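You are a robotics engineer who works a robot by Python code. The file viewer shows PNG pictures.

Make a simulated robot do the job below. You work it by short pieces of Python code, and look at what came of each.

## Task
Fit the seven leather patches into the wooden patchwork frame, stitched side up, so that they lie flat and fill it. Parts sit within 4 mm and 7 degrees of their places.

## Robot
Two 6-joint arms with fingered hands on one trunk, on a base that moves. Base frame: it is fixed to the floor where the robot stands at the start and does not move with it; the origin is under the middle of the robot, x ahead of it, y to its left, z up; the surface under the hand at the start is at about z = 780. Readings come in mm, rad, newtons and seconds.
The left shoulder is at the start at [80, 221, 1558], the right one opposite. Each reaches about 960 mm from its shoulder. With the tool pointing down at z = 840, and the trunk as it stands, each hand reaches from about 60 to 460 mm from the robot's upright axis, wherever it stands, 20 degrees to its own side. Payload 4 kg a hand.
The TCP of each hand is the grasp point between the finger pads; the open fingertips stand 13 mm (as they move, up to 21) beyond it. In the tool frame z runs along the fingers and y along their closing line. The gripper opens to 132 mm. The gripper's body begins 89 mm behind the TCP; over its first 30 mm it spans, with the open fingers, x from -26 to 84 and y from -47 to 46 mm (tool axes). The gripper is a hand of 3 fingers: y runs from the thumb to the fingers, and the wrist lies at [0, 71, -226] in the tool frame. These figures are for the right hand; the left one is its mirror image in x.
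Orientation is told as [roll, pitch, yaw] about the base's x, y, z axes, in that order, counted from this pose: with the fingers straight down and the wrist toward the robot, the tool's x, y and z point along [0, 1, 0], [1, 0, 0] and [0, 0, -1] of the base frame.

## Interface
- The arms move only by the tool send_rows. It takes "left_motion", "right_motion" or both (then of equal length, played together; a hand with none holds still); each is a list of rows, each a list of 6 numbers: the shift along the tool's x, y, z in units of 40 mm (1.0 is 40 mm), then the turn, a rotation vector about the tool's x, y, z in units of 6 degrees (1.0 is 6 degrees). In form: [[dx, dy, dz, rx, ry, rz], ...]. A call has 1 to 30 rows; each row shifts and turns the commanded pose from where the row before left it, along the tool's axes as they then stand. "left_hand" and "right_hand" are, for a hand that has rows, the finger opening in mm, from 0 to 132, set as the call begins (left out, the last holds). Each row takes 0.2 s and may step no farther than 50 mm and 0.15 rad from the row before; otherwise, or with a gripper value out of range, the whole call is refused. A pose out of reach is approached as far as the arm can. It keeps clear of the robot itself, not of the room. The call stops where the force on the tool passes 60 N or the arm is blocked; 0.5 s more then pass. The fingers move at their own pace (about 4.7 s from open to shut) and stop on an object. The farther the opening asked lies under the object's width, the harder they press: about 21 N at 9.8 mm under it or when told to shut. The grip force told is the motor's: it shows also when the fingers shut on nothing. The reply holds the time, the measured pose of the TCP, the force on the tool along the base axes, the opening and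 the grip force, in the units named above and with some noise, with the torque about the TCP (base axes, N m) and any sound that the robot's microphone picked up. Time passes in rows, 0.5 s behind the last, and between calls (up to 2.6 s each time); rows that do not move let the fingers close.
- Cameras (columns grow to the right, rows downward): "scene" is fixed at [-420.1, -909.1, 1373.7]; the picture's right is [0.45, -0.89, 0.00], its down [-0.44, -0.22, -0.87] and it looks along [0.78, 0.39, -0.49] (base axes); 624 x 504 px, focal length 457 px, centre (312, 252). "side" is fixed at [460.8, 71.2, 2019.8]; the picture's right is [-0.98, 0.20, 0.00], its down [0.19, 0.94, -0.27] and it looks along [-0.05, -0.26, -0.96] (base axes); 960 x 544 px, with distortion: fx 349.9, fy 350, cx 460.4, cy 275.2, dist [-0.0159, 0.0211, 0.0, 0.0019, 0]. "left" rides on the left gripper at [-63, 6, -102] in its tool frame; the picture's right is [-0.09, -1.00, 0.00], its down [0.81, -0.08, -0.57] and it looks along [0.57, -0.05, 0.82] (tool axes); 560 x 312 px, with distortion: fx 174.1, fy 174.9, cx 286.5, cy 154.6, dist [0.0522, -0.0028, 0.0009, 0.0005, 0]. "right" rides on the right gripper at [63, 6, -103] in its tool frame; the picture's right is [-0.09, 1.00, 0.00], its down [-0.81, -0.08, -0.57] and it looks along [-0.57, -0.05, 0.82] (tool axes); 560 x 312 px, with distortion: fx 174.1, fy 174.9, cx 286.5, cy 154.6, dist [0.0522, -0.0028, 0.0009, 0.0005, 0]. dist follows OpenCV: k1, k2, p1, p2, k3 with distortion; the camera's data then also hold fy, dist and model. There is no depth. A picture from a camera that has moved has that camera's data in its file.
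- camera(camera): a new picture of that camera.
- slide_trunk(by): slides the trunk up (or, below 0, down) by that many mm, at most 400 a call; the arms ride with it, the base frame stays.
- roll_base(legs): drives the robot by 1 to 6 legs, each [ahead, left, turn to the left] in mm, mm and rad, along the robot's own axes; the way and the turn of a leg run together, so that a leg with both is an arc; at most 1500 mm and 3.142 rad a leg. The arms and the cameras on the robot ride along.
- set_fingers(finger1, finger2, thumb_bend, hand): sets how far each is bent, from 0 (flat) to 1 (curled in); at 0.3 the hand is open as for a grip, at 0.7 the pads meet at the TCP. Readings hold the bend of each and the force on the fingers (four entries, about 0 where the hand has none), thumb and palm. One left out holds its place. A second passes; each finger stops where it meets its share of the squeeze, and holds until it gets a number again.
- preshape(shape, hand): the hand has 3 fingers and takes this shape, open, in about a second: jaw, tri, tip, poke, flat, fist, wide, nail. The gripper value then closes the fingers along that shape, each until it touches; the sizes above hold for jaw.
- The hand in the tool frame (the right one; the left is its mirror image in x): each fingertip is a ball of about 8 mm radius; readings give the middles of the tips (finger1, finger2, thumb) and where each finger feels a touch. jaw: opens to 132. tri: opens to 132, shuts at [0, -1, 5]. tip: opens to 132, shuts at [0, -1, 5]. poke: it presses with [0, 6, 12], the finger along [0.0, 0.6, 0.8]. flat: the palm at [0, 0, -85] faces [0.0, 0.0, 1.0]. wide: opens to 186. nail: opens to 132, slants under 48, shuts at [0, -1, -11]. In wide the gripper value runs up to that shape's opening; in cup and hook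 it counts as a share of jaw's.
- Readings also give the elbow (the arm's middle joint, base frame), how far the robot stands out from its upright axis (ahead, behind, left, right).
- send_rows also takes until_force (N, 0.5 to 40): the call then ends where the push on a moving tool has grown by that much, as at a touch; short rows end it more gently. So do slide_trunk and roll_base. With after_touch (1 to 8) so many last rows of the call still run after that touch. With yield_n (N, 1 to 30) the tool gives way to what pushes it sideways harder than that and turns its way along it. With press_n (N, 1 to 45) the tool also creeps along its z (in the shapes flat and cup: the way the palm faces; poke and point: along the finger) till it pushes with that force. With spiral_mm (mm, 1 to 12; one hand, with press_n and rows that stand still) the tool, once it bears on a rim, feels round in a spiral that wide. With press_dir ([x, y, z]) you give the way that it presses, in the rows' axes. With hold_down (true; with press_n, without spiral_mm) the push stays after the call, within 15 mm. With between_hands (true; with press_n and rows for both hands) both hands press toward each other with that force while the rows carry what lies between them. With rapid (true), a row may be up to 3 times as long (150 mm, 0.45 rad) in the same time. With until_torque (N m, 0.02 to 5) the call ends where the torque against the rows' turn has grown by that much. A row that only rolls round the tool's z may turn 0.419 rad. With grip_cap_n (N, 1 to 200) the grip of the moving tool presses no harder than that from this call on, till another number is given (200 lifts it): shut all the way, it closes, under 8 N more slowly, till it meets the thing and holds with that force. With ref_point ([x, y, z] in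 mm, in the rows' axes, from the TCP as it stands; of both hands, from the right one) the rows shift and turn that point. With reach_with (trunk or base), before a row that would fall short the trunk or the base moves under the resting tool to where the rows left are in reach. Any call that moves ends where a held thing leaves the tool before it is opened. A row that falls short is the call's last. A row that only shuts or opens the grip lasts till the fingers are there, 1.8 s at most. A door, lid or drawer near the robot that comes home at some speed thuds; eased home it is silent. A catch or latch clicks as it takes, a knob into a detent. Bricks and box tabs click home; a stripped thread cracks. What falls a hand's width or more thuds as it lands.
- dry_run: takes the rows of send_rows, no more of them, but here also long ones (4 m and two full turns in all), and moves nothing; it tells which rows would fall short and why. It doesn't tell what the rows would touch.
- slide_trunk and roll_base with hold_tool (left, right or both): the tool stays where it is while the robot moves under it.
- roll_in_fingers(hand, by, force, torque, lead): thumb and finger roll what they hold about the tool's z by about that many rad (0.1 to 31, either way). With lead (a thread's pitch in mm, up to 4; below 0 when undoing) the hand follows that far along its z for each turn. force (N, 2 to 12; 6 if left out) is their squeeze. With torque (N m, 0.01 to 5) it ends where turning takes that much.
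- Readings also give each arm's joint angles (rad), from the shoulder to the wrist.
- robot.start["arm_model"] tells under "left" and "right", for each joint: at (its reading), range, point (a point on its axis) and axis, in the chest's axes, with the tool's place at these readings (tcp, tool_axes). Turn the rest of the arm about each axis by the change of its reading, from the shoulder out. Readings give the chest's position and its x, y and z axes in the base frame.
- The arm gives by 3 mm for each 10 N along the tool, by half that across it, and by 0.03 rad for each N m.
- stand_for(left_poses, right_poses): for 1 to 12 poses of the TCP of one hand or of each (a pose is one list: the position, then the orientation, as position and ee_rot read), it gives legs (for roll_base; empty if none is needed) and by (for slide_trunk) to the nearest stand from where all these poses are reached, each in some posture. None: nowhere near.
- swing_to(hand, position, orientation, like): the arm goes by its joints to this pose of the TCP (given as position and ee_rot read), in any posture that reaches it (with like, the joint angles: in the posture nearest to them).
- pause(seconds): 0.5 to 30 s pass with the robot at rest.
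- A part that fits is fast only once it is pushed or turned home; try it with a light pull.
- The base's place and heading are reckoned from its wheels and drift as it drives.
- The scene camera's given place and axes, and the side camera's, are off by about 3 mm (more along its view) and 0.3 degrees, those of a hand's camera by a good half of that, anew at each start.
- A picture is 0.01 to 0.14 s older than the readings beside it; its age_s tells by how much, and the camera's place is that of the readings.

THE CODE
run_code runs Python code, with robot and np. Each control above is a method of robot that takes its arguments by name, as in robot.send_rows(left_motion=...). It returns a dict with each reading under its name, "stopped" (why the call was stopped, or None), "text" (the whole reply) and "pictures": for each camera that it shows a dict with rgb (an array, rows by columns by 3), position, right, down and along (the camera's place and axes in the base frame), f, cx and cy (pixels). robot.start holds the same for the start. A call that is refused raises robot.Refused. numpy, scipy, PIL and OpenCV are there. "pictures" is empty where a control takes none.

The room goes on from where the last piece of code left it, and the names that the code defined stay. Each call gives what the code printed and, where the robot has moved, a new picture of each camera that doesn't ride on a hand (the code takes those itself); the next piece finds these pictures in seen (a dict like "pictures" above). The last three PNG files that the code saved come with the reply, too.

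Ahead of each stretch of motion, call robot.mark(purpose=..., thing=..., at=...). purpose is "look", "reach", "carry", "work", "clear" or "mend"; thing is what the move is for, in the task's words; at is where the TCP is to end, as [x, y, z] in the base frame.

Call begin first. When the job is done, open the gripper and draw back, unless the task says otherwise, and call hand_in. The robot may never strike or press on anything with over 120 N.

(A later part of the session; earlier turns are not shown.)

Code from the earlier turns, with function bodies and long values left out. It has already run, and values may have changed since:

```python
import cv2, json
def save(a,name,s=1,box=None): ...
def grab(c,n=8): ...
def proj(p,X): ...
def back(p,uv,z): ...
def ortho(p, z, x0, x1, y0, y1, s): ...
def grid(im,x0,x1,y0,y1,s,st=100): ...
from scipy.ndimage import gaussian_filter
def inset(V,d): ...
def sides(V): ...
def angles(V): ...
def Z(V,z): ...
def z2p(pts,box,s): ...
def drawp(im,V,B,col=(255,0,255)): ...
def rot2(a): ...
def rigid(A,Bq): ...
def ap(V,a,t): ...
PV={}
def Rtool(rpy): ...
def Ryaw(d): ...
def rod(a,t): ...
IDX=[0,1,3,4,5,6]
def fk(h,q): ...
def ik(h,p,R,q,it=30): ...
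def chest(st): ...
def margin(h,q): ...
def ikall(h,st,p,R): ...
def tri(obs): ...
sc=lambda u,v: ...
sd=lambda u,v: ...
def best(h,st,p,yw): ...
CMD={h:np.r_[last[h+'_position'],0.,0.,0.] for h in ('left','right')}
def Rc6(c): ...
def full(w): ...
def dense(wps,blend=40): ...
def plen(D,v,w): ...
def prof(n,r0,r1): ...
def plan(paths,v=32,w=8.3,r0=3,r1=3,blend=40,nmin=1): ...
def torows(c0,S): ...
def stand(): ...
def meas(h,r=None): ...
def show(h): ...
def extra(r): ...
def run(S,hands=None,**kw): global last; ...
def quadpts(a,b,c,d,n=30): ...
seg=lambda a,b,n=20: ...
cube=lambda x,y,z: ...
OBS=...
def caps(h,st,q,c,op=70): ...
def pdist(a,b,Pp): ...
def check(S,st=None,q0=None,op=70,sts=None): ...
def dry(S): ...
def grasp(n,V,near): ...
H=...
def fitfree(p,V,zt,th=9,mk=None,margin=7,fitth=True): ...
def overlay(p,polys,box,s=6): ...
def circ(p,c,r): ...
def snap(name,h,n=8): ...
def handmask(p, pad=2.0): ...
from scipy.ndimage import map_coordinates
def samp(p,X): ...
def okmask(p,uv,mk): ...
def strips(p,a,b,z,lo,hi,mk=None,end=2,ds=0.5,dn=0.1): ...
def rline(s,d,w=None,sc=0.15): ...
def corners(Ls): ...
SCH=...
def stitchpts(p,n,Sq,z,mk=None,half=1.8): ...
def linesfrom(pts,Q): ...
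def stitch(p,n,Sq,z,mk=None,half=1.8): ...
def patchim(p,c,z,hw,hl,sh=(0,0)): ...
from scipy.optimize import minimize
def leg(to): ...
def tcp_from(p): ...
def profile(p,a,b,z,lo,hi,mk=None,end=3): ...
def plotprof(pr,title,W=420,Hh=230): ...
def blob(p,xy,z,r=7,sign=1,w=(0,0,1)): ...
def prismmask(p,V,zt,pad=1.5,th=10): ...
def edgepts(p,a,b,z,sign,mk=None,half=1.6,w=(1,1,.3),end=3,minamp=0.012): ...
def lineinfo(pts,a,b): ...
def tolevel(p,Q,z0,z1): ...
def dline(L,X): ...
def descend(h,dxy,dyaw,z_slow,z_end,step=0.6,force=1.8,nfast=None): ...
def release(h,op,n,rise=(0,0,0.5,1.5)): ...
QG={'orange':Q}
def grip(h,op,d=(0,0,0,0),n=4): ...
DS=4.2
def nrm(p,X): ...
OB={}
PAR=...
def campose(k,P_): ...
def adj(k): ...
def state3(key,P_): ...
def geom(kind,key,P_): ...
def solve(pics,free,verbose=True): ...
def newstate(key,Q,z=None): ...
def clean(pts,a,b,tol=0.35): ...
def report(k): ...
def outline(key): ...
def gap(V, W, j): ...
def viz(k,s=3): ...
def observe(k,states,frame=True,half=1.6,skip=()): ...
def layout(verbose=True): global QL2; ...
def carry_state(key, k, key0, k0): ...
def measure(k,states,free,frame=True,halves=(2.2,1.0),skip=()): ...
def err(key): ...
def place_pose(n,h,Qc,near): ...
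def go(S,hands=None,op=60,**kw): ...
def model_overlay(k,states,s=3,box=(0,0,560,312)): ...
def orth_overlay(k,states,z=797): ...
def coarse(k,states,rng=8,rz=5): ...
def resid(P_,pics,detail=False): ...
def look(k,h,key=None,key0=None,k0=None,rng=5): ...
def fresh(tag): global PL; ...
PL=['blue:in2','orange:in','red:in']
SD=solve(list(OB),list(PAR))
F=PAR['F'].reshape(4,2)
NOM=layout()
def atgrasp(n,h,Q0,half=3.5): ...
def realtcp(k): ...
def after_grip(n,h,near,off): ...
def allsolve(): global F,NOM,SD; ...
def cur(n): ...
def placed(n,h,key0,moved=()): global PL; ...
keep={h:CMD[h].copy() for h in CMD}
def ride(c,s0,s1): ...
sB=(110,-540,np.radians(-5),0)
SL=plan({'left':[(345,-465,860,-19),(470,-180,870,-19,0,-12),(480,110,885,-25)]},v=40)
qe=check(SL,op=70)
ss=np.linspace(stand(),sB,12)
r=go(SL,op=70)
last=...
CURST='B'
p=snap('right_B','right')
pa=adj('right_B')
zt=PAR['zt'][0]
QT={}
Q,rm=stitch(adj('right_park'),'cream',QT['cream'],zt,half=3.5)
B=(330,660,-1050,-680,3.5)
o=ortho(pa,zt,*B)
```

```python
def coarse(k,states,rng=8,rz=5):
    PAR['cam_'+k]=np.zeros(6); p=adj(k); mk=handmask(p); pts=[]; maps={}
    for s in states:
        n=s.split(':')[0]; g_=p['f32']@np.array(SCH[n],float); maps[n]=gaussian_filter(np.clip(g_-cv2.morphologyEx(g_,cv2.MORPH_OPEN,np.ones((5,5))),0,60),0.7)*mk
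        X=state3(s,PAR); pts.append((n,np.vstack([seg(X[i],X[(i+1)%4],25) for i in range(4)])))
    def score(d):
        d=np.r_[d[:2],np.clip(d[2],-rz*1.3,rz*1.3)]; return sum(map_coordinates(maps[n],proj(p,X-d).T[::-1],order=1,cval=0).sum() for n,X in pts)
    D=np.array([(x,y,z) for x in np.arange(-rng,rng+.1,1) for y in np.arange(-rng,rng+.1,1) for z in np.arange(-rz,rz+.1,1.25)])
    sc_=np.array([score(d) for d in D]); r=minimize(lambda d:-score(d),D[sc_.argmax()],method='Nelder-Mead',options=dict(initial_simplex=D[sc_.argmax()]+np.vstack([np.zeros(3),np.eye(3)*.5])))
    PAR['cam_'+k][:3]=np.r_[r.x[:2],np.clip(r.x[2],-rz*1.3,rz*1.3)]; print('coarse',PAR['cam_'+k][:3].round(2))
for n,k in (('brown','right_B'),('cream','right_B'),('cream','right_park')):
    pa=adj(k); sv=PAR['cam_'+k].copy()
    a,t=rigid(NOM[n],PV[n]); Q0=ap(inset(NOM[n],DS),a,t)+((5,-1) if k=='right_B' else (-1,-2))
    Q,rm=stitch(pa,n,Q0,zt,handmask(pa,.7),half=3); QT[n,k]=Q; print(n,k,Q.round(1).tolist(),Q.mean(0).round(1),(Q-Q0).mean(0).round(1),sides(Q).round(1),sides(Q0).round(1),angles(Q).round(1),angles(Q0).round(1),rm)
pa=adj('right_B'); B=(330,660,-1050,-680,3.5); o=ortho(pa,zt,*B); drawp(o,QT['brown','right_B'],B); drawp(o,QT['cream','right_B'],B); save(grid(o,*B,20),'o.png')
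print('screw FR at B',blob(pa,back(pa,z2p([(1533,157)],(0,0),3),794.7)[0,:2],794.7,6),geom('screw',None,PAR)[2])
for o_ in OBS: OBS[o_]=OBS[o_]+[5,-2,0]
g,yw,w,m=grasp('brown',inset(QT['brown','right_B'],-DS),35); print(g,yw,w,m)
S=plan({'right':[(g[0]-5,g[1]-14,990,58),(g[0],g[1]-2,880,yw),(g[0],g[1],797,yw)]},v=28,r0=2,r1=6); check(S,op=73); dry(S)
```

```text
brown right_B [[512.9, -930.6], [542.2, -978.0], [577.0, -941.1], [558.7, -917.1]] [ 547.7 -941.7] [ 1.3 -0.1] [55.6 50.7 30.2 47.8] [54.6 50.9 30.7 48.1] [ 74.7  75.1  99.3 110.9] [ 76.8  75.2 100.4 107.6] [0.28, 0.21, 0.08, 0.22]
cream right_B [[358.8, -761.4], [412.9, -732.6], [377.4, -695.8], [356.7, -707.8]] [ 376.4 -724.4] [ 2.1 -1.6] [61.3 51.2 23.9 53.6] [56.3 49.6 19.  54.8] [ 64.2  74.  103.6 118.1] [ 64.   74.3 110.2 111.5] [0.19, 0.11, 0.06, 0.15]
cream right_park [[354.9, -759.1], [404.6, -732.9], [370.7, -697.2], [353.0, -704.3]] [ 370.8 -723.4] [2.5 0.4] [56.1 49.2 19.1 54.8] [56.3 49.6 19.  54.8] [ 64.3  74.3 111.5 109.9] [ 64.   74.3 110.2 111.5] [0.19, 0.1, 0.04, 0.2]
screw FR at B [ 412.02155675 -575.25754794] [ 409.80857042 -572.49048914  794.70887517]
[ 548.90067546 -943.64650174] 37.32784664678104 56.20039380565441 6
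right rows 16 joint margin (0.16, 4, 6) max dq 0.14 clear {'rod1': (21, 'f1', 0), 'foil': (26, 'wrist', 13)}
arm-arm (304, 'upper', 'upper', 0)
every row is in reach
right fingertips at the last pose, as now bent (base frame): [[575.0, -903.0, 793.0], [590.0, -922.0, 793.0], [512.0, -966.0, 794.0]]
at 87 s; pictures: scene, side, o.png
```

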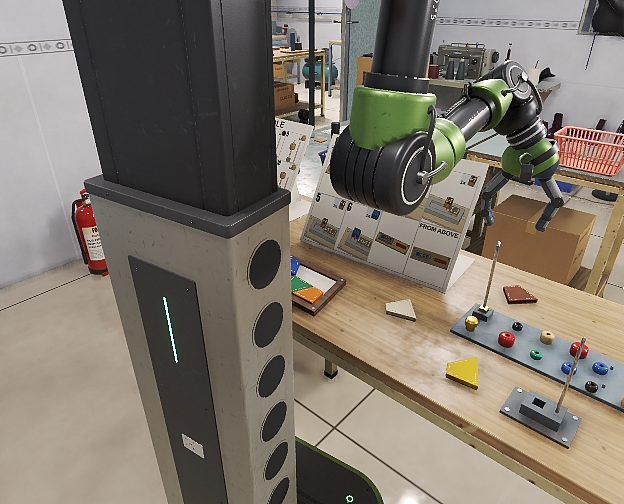

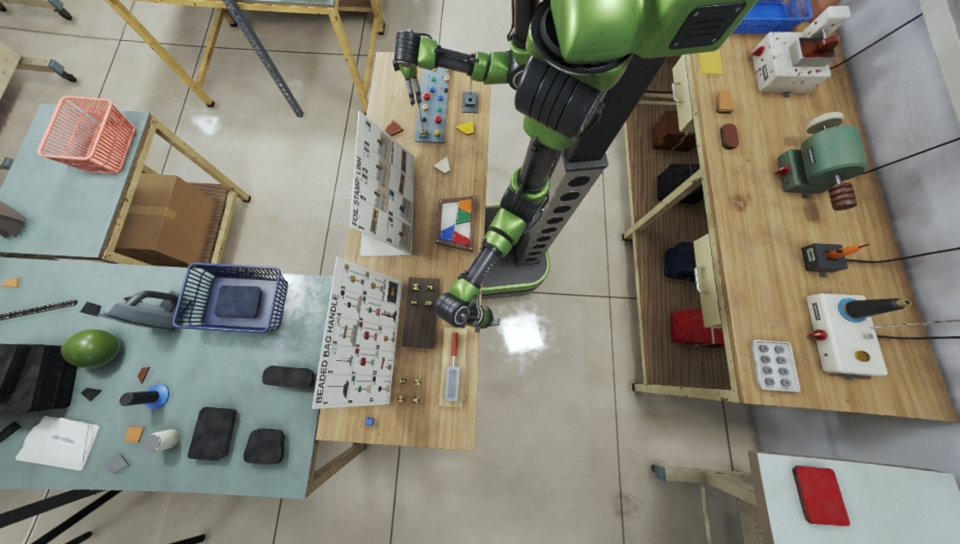

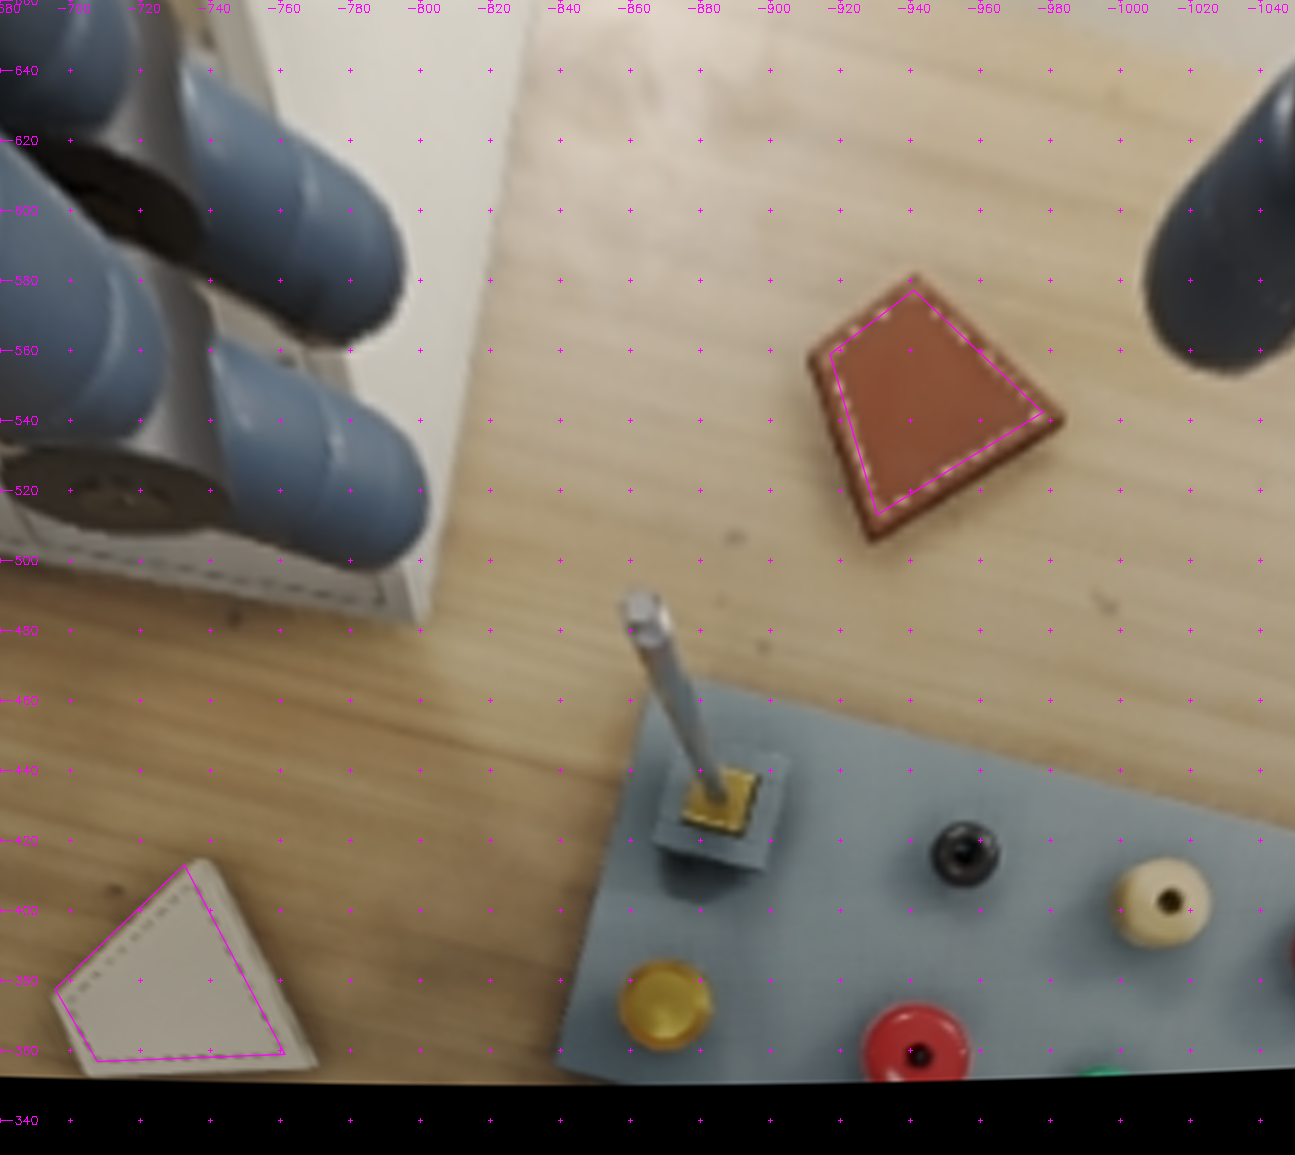

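```python
yw=36.3
S=plan({'right':[(g[0]-5,g[1]-14,990,58),(g[0],g[1]-1,885,yw),(g[0],g[1],846,yw)]},v=28,r0=2,r1=3)
go(S,{'right':73},op=73)
```

```text
right rows 13 joint margin (0.15, 4, 6) max dq 0.14 clear {'rod1': (21, 'f1', 0), 'foil': (30, 'wrist', 12)}
arm-arm (304, 'upper', 'upper', 0)
right t 90.3 stop None cmd [ 548.9 -943.6  846.    36.3    0.     0. ] meas [ 549.2  -939.3   848.4    36.55   -0.26    0.16] F [0.4, -0.1, 0.9] open 71.8 gf 0.1 [0.0, 0.0, 0.0, 0.1, 0.0, 0.1] tips [[12.0, 44.0, 4.8], [-11.9, 43.6, 4.7], [-0.2, -45.4, 3.6]] q [0.209, 0.251, 0.0, 1.04, -0.555, -1.731, -0.895]
at 90 s; pictures: scene, side
```

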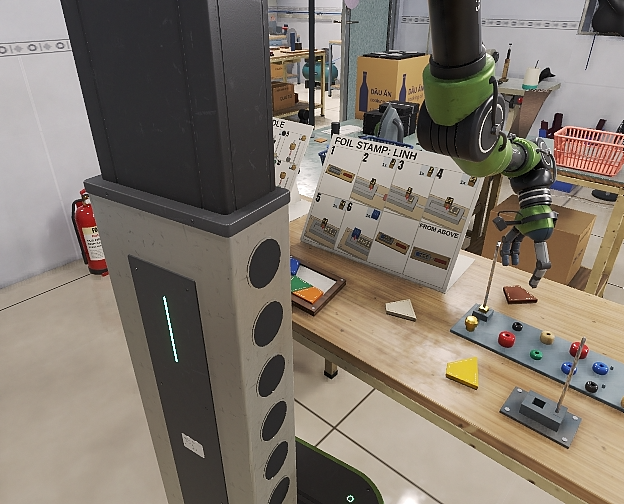

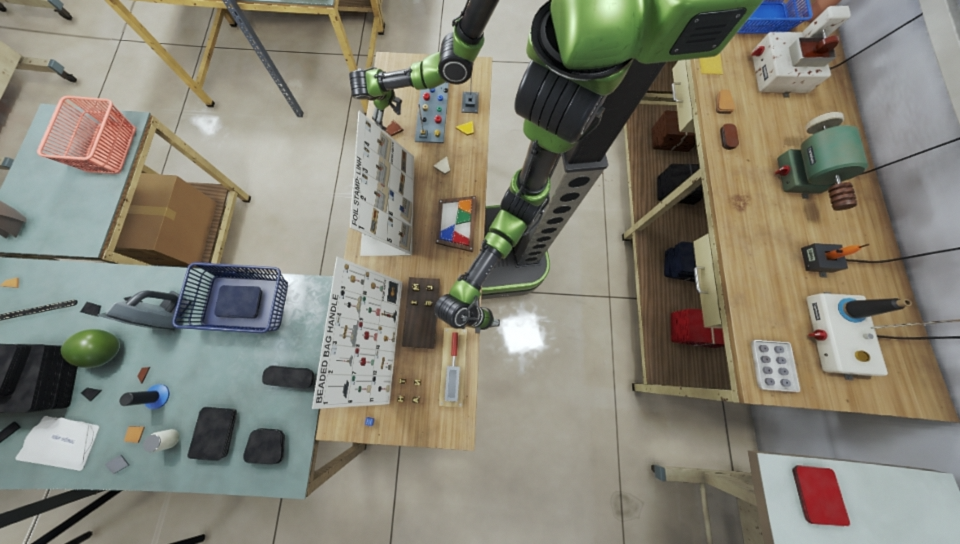

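```python
p=snap('brown_h','right'); p['stand']='B'; PAR['cam_brown_h']=np.zeros(6); pa=adj('brown_h')
Qh,rm=stitch(pa,'brown',QT['brown','right_B'],zt,handmask(pa,.7),half=3); print(Qh.round(1).tolist(),sides(Qh).round(1),angles(Qh).round(1),rm)
g2,yw2,w,m=grasp('brown',inset(Qh,-DS),35); tc=realtcp('brown_h'); print(tc,g2-tc[:2],yw2-np.degrees(pa['rot'][2]),w,m)
save(overlay(pa,[(Z(Qh,zt),(255,0,255))],(0,0,560,312),3),'r.png')
s1=grab('side'); s2=grab('scene')
ch,Rc=chest(stand()); _,_,pts,_=fk('right',np.array(last['right_joint angles'])[IDX]); pts=pts@Rc.T+ch-[5,-2,0]; print(pts[4:].round())
a1=overlay(s1,[(circ(s1,pts[4],58),(255,0,255)),(circ(s1,pts[5],58),(255,0,255))],(330,30,450,150),6); a2=overlay(s2,[(circ(s2,pts[4],58),(255,0,255)),(circ(s2,pts[5],58),(255,0,255))],(410,90,624,304),720/214)
save(np.hstack([a1,a2[:720]]),'o.png')
```

```text
[[512.6, -930.9], [541.9, -978.1], [576.6, -940.9], [558.2, -915.6]] [55.5 50.8 31.3 48.2] [ 76.6  75.  100.9 107.5] [0.13, 0.14, 0.01, 0.1]
[ 548.26400393 -939.10183568  847.70997996] [-0.70486696 -2.70070549] -0.7087532844048354 56.47390321188573 6
[[ 604. -889. 1076.]
 [ 567. -916. 1023.]]
at 90 s; pictures: r.png, o.png
```

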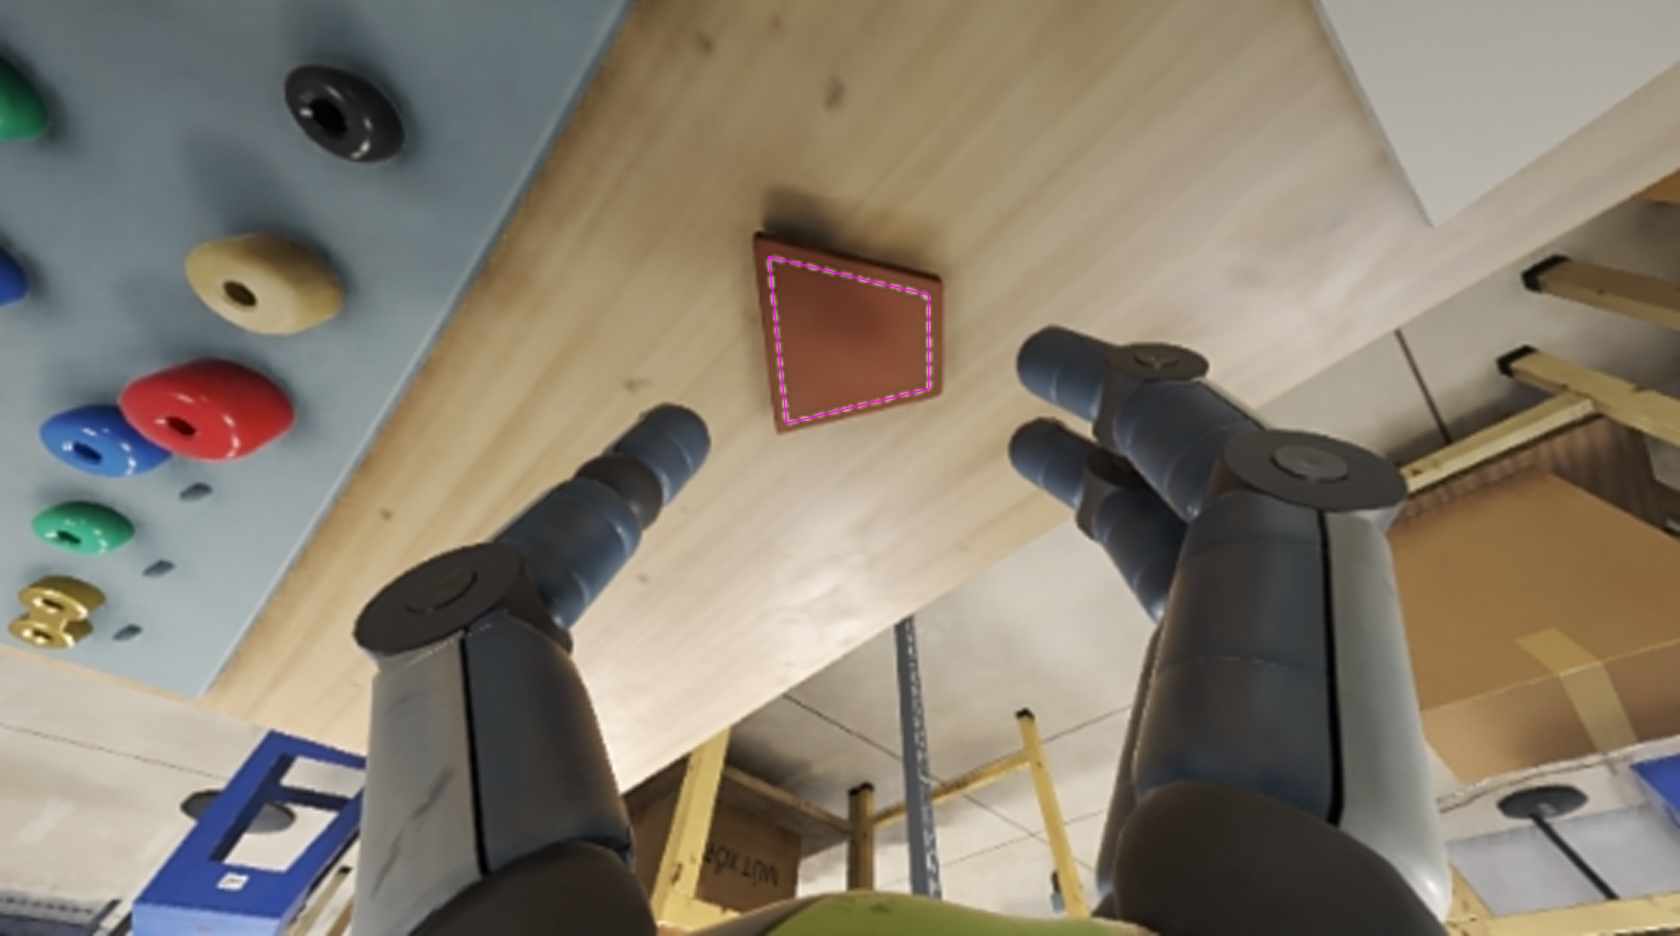

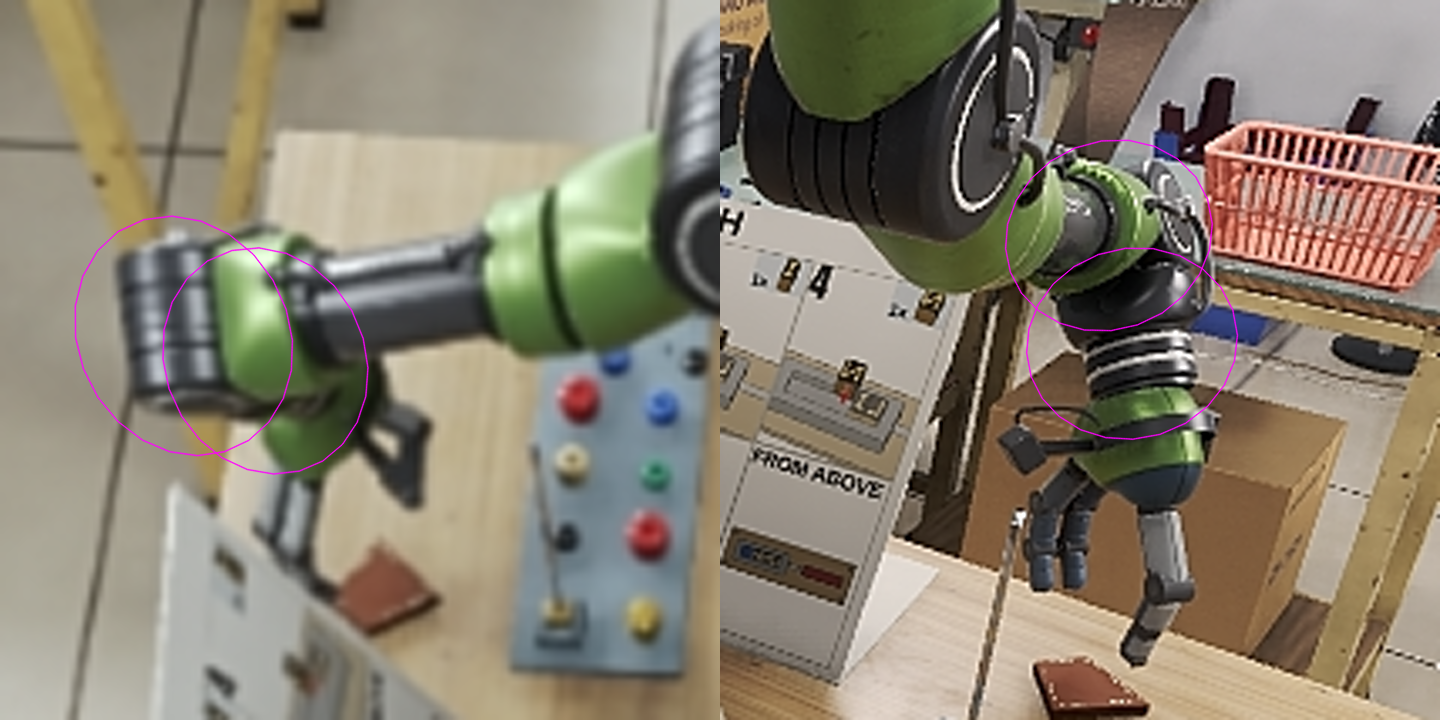

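```python
c=CMD['right'].copy(); e_=c[:2]+(g2-tc[:2])
S=plan({'right':[(e_[0],e_[1],820,c[3]-0.7),(e_[0],e_[1],795.8,c[3]-0.7)]},v=18,blend=12,r0=1,r1=4)
go(S,op=73)
```

```text
right rows 6 joint margin (0.32, 4, 0) max dq 0.09 clear {'foil': (29, 'wrist', 0)}
arm-arm (321, 'upper', 'upper', 0)
right t 92.0 stop None cmd [ 548.2 -946.3  795.8   35.6    0.     0. ] meas [ 546.3  -943.4   797.2    35.52   -0.22    0.41] F [-0.3, -0.4, 0.1] open 71.8 gf 0.2 [0.0, 0.1, 0.1, 0.0, 0.0, 0.0] tips [[12.0, 44.0, 4.8], [-11.9, 43.6, 4.7], [-0.2, -45.4, 3.6]] q [0.222, 0.365, 0.0, 0.7, -0.545, -1.543, -0.775]
at 92 s; pictures: scene, side
```

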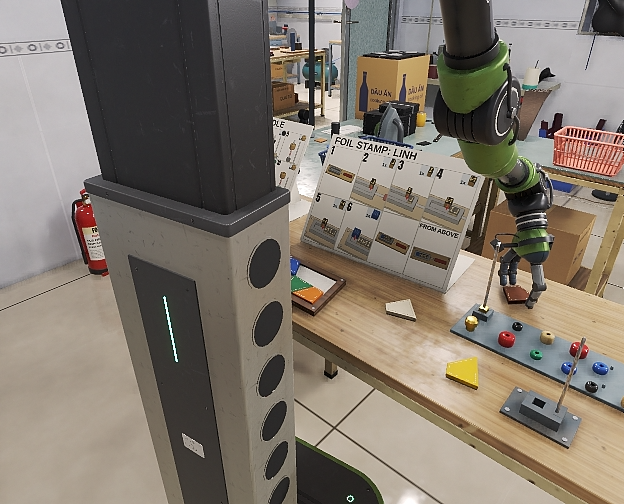

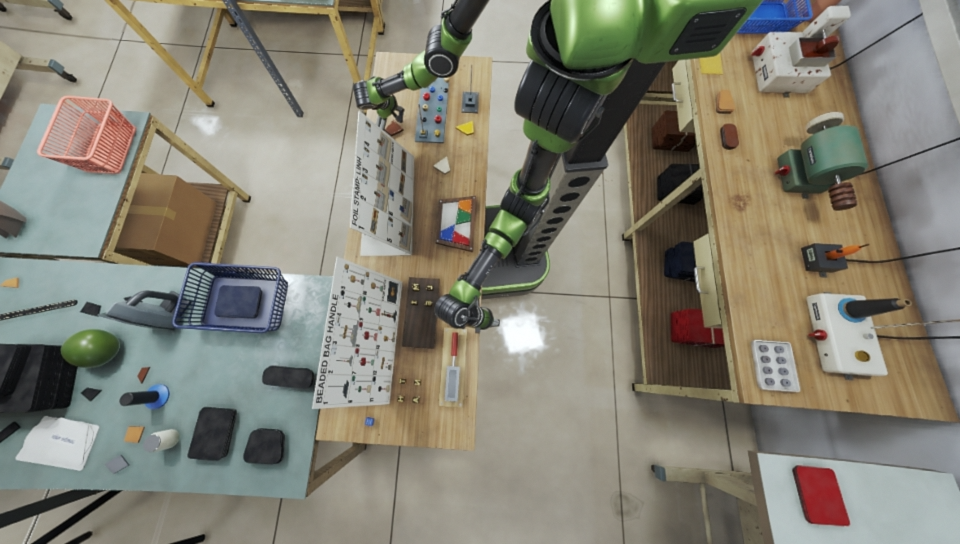

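```python
Q,dg,dy=atgrasp('brown','right',Qh); observe('brown_h',['brown:tab'],False,2.0)
```

```text
coarse [-0.55 -0.96  0.  ]
[[513.02, -929.84], [542.35, -977.08], [577.25, -940.14], [559.0, -914.6]] [55.6  50.82 31.39 48.44] [ 76.5   75.21 101.06 107.23] [0.08, 0.08, 0.06, 0.04] 
nominal [54.55 50.86 30.68 48.08] [ 76.82  75.19 100.41 107.58] scale 1.0117
tcp [ 547.6 -942.8  796.5] to go [0.43 2.07] -0.11 w 56.6 6
at 92 s; pictures: hands.png
```

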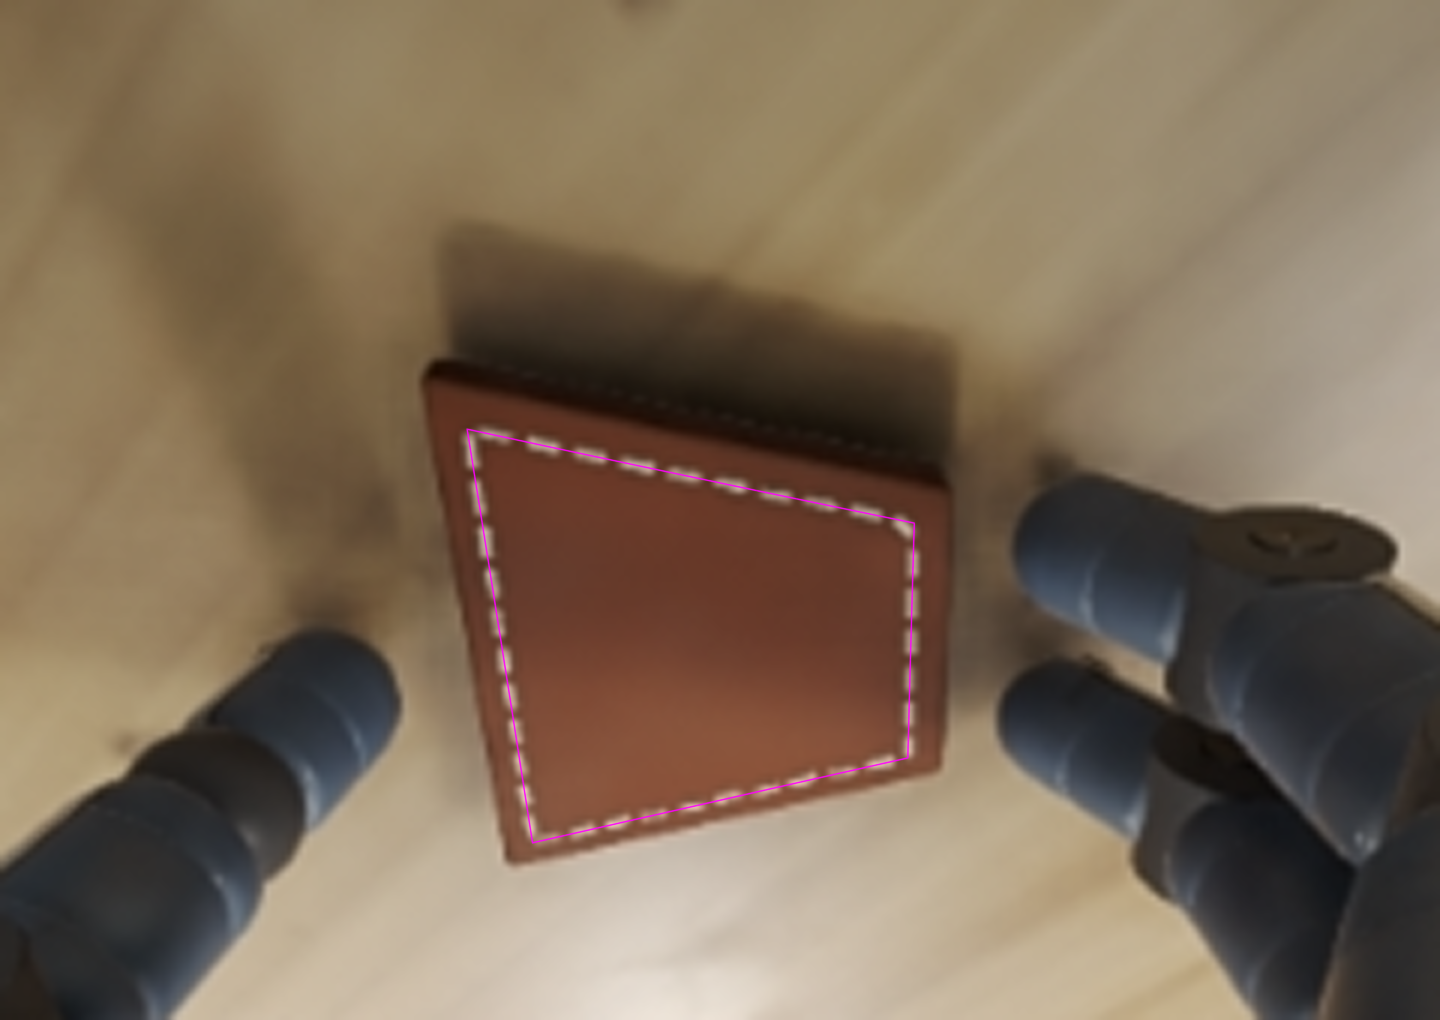

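```python
grip('right',45,(0.4,1.3,0,0))
PAR['st_B'][:2]=[-3,2.7]; PAR['brown:tab'][:2]+=[-3,2.7]; QG['brown']=QG['brown']+[-3,2.7]
t_,ywt=after_grip('brown','right',-15,(0.6,-3.0)); print(t_,ywt); c=CMD['right'].copy()
S=plan({'right':[(c[0],c[1],860,c[3]),(535,-925,985,42,0,-6),(485,-825,995,42,0,-19),(405,-700,875,10,0,-12),(t_[0],t_[1],848,ywt),(t_[0],t_[1],820,ywt)]},v=34,blend=45,r0=2,r1=4)
check(S,op=57); dry(S)
```

```text
right t 93.4 stop None cmd [ 548.6 -945.   795.8   35.6    0.     0. ] meas [ 546.5  -941.    797.6    35.52   -0.31    0.34] F [0.0, -1.3, 1.3] open 52.8 gf 7.3 [3.5, 3.5, 0.0, 0.1, 7.6, 0.1] tips [[11.9, 33.7, 4.4], [-11.7, 35.1, 5.2], [-0.1, -35.6, 3.8]] q [0.216, 0.361, 0.0, 0.705, -0.543, -1.546, -0.771]
[[-1.4, 1.2], [-1.5, 1.5], [-1.4, 1.4], [-1.6, 1.0]] [[10.8, 28.2, 5.0], [-12.4, 27.6, 5.1], [0.8, -28.5, 5.7]]
[ 380.37087954 -541.13149761] -15.327347489584866
right rows 23 joint margin (-0.0, 4, 11) max dq 0.2 clear {'foil': (29, 'wrist', 0), 'rod1': (32, 'th', 8)}
arm-arm (224, 'upper', 'wrist', 20)
right hand would fall short: row 13 (row 13: joint 5 at its end (1 is at the shoulder); short by 31.0 mm and 0.105 rad; another posture of the arm reaches the last pose; with reach_with the robot looks for a place from which the rows are in reach)
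right fingertips at the last pose, as now bent (base frame): [[415.0, -534.0, 816.0], [410.0, -558.0, 816.0], [345.0, -528.0, 817.0]]
at 93 s; pictures: scene, side
```

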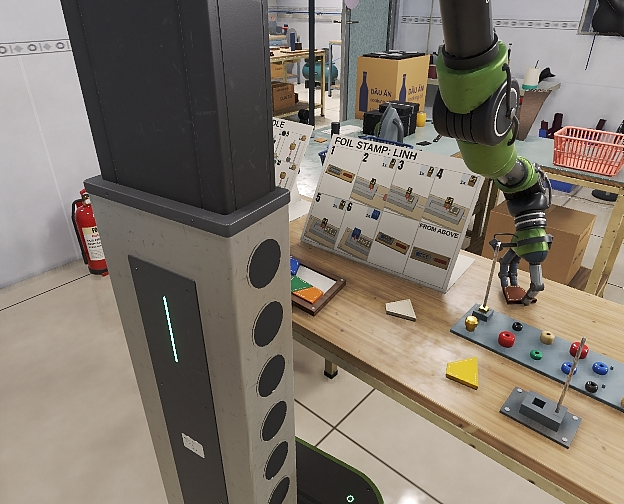

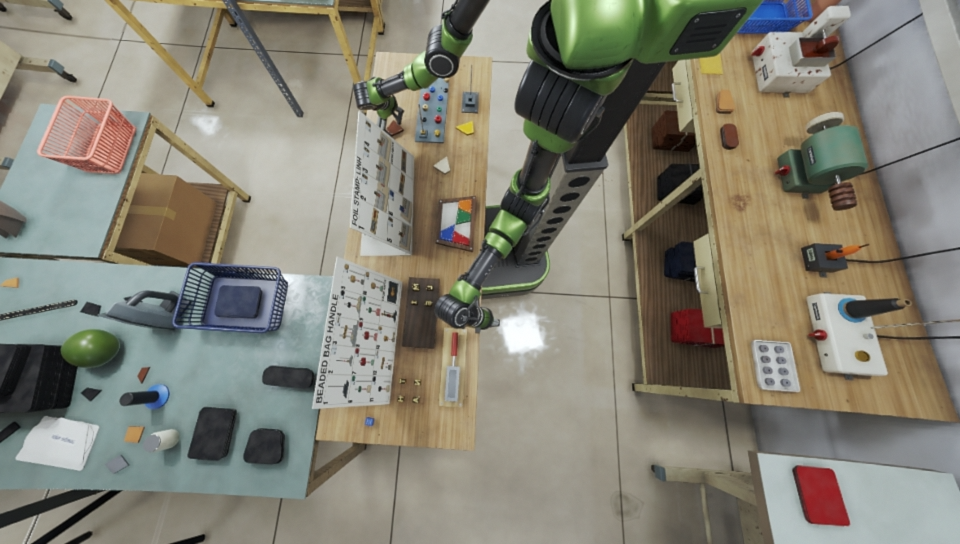

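```python
S=plan({'right':[(c[0],c[1],860,c[3]),(538,-925,978,42,0,-10),(495,-825,985,42,0,-25),(415,-700,872,10,0,-17),(t_[0],t_[1],848,ywt),(t_[0],t_[1],820,ywt)]},v=34,blend=45,r0=2,r1=4)
robot.mark(purpose='carry',thing='brown leather patch',at=[float(t_[0]),float(t_[1]),812.0])
go(S,op=57)
```

```text
right rows 23 joint margin (0.11, 4, 5) max dq 0.21 clear {'foil': (29, 'wrist', 0), 'rod1': (36, 'th', 8)}
arm-arm (224, 'upper', 'wrist', 20)
right t 98.6 stop None cmd [ 380.4 -541.1  820.   -15.3    0.     0. ] meas [ 378.8  -534.8   820.5   -15.35   -0.18    0.23] F [0.0, -0.6, 0.0] open 52.7 gf 8.2 [3.6, 3.7, 0.1, 0.0, 6.4, 0.0] tips [[11.9, 33.7, 4.4], [-11.7, 35.1, 5.2], [-0.1, -35.6, 3.8]] q [-0.745, -0.028, 0.0, 1.304, 0.546, -1.723, 0.887]
at 99 s; pictures: scene, side
```

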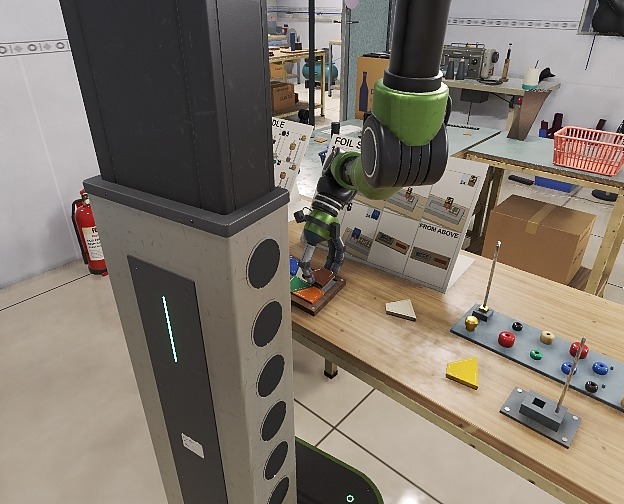

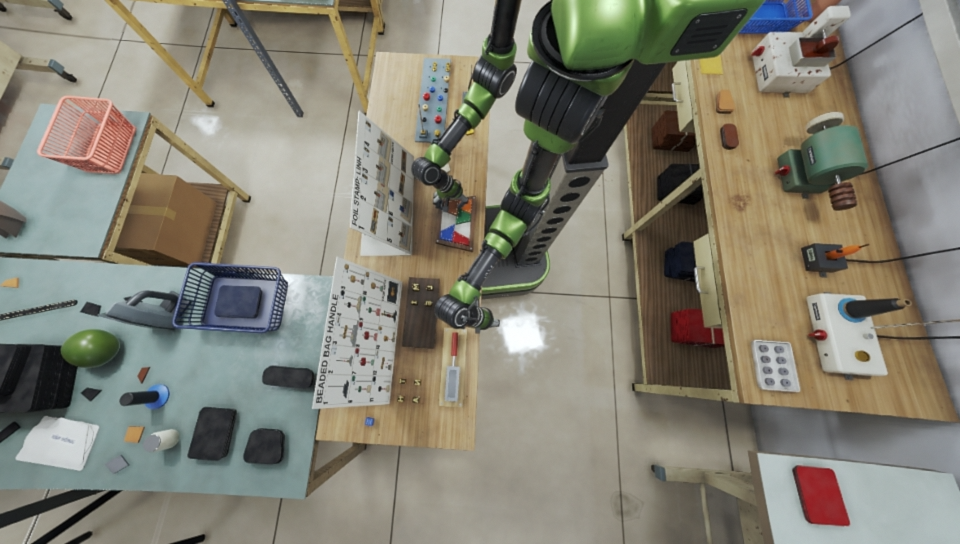

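```python
p=look('brown_p','right','brown:h1','brown:h0','brown_c',rng=8)
allsolve(); report('brown_p'); err('brown:h1'); print(SD['brown:h1'].round(2),PAR['st_B'].round(2))
def bg(key):
    V=outline(key); print(sides(V).round(2),sides(NOM['brown']).round(2),'gaps far',-gap(V[[2,3]],F,2).round(2),'right',-gap(V[[1,2]],F,1).round(2),'orange',gap(cur('orange')[[2,3]],V,0).round(2),'green',gap(V[[0]],cur('green'),2).round(2),gap(cur('green')[[2]],V,0).round(2))
bg('brown:h1')
```

```text
[ 379.77640422 -534.84349549  821.17238441]
coarse [-3.85 -1.79 -4.88]
brown_p [-11.1    1.18  -3.33   0.17  -4.99  -2.6 ] brown:h10:-0.00/0.11 | brown:h11:-0.01/0.16 | brown:h12:-0.00/0.12 | brown:h13:0.00/0.10 | orange:inx0:0.11/0.14 | orange:inx1:0.14/0.17 | orange:inx3:0.75/0.22 | green:in0:0.43/0.09 | green:in1:-0.41/0.23 | green:in2:0.11/0.17 | green:in3:-0.41/0.39 | in0:0.07/0.10 | floor0:0.01/0.12
brown:h1 [ 373.39 -532.05  -87.73  812.76    6.39   -2.84] to go [ 7.49 -4.08] -0.58
cost 564.8 5372
[191.45 112.8  150.76 113.19] [799.42] [791.61]
layout [0.571 0.451 0.149 0.523 0.68  0.269 0.421 0.821 0.428 0.6   0.209 0.74  0.592 0.738 0.062] 0.12609581431256728
blue:in2 [ 412.91 -433.9   -12.33] to go [-0.61  0.8 ] 0.3
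orange:inx [ 323.39 -535.32    3.05] to go [0.51 0.08] -0.12
red:in [ 364.86 -403.38  171.85] to go [-0.77  0.77] 0.4
green:in [ 336.89 -489.89  310.43] to go [ 0.84 -0.17] -0.04
brown_p [-0.63  0.4  -3.71  0.15 -5.56 -0.36] brown:h10:-0.00/0.11 | brown:h11:-0.00/0.16 | brown:h12:-0.01/0.09 | brown:h13:0.00/0.10 | orange:inx0:0.10/0.13 | orange:inx1:0.11/0.15 | orange:inx3:0.57/0.21 | green:in0:0.28/0.09 | green:in1:-0.27/0.19 | green:in2:0.10/0.17 | green:in3:-0.26/0.25 | in0:0.03/0.09 | floor0:0.04/0.11
brown:h1 [ 373.54 -532.25  -87.78  812.33    5.45   -2.3 ] to go [ 7.58 -3.58] -0.65
[2.61 2.71 7.6  1.39 1.2  0.87] [-12.28   3.59  -0.22  -0.05  -0.06  -2.19]
[66.4  59.8  37.95 56.73] [66.4  59.88 37.95 56.55] gaps far [9.4  9.66] right [3.9  4.59] orange [-6.41 -6.5 ] green [-6.78] [-6.33]
at 99 s; pictures: o.png
```

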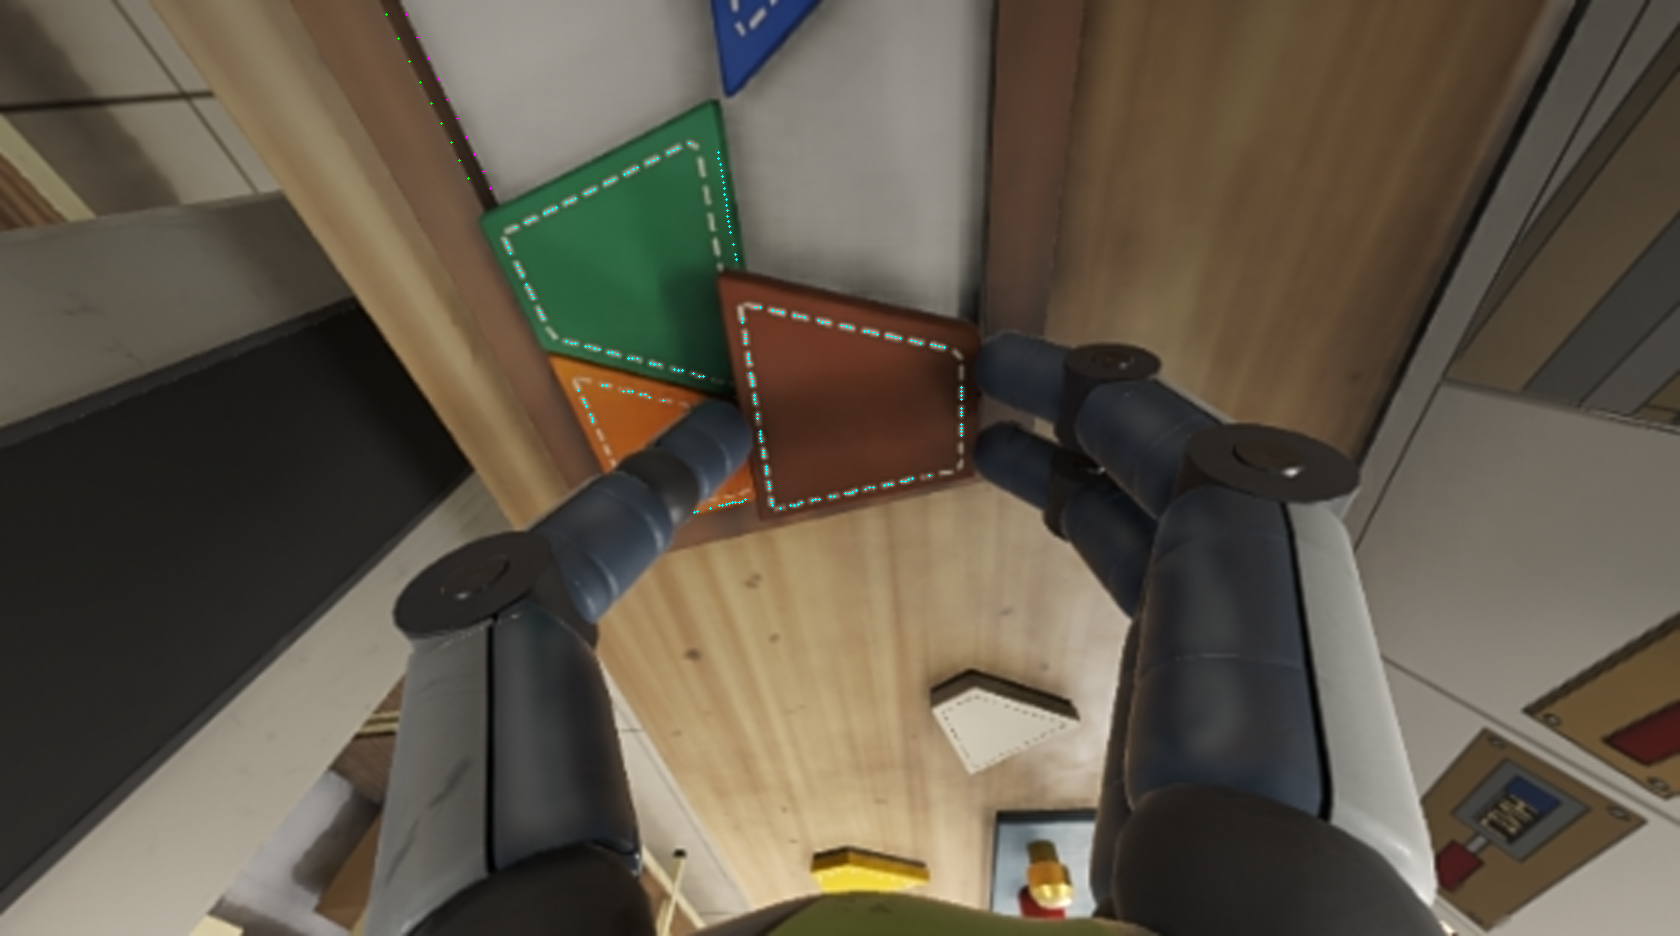

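```python
del OB['brown_p']; PAR['st_B'][:]=[-3,2.7,0,0,0,0]; del PAR['shape_brown']; newstate('brown:tab',QG['brown'])
for k in ('brown_g','brown_h','brown_p'): PAR['cam_'+k][:]=0
allsolve()
_hm0=handmask
def look(k,h,key=None,key0=None,k0=None,rng=5,new=True):
    global handmask
    p=snap(k,h) if new else H[k]; print(tcp_from(p))
    if CURST: p['stand']=CURST
    PAR['cam_'+k]=np.zeros(6)
    if key:
        carry_state(key,k,key0,k0); pm=prismmask(adj(k),outline(key),PAR[key][3],1.5,12); handmask=lambda p,pad=2.0:_hm0(p,pad)&pm
    try: coarse(k,PL,rng,2.5)
    finally: handmask=_hm0
    if key: carry_state(key,k,key0,k0)
    measure(k,([key] if key else [])+PL,[key] if key else [],halves=(1.6,1.0))
    if key: err(key)
    save(viz(k),'o.png'); return p
p=look('brown_p','right','brown:h1','brown:h0','brown_c',rng=8,new=False); bg('brown:h1')
save(orth_overlay('brown_p',PL+['brown:h1']),'o2.png')
```

```text
cost 467.2 5140
[191.36 112.75 150.71 113.15] [799.43] [791.64]
layout [0.571 0.45  0.149 0.521 0.681 0.27  0.421 0.821 0.428 0.6   0.21  0.74  0.588 0.762 0.091] 0.139408159467705
blue:in2 [ 412.79 -433.84  -12.33] to go [-0.62  0.78] 0.29
orange:inx [ 323.26 -535.26    3.21] to go [0.55 0.11] -0.19
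red:in [ 364.74 -403.33  171.84] to go [-0.76  0.73] 0.39
green:in [ 336.82 -489.72  310.32] to go [ 0.85 -0.15] -0.09
[ 379.77640422 -534.84349549  821.17238441]
coarse [-2.45  1.11  0.46]
brown_p [-2.92  0.65 -0.01 -0.1   0.25 -0.6 ] brown:h10:-0.02/0.12 | brown:h11:0.02/0.23 | brown:h12:-0.01/0.03 | brown:h13:-0.02/0.30 | blue:in21:-0.02/0.03 | orange:inx0:0.02/0.17 | orange:inx1:0.17/0.19 | orange:inx3:-0.02/0.26 | green:in0:-0.01/0.09 | green:in1:-0.14/0.15 | green:in2:-0.02/0.10 | green:in3:-0.04/0.08 | in0:-0.06/0.05 | floor0:0.05/0.05 | out0:0.13/0.07 | out1:-0.03/0.10 | floor2:-0.03/0.11
brown:h1 [ 379.33 -529.25  -88.32  815.57    0.85   -4.64] to go [ 1.65 -6.5 ] -0.33
[66.34 59.73 37.85 56.72] [66.29 59.87 37.9  56.52] gaps far [4.62 4.55] right [7.44 7.9 ] orange [-1.94 -1.81] green [-1.88] [-1.67]
at 99 s; pictures: o.png, o2.png
```

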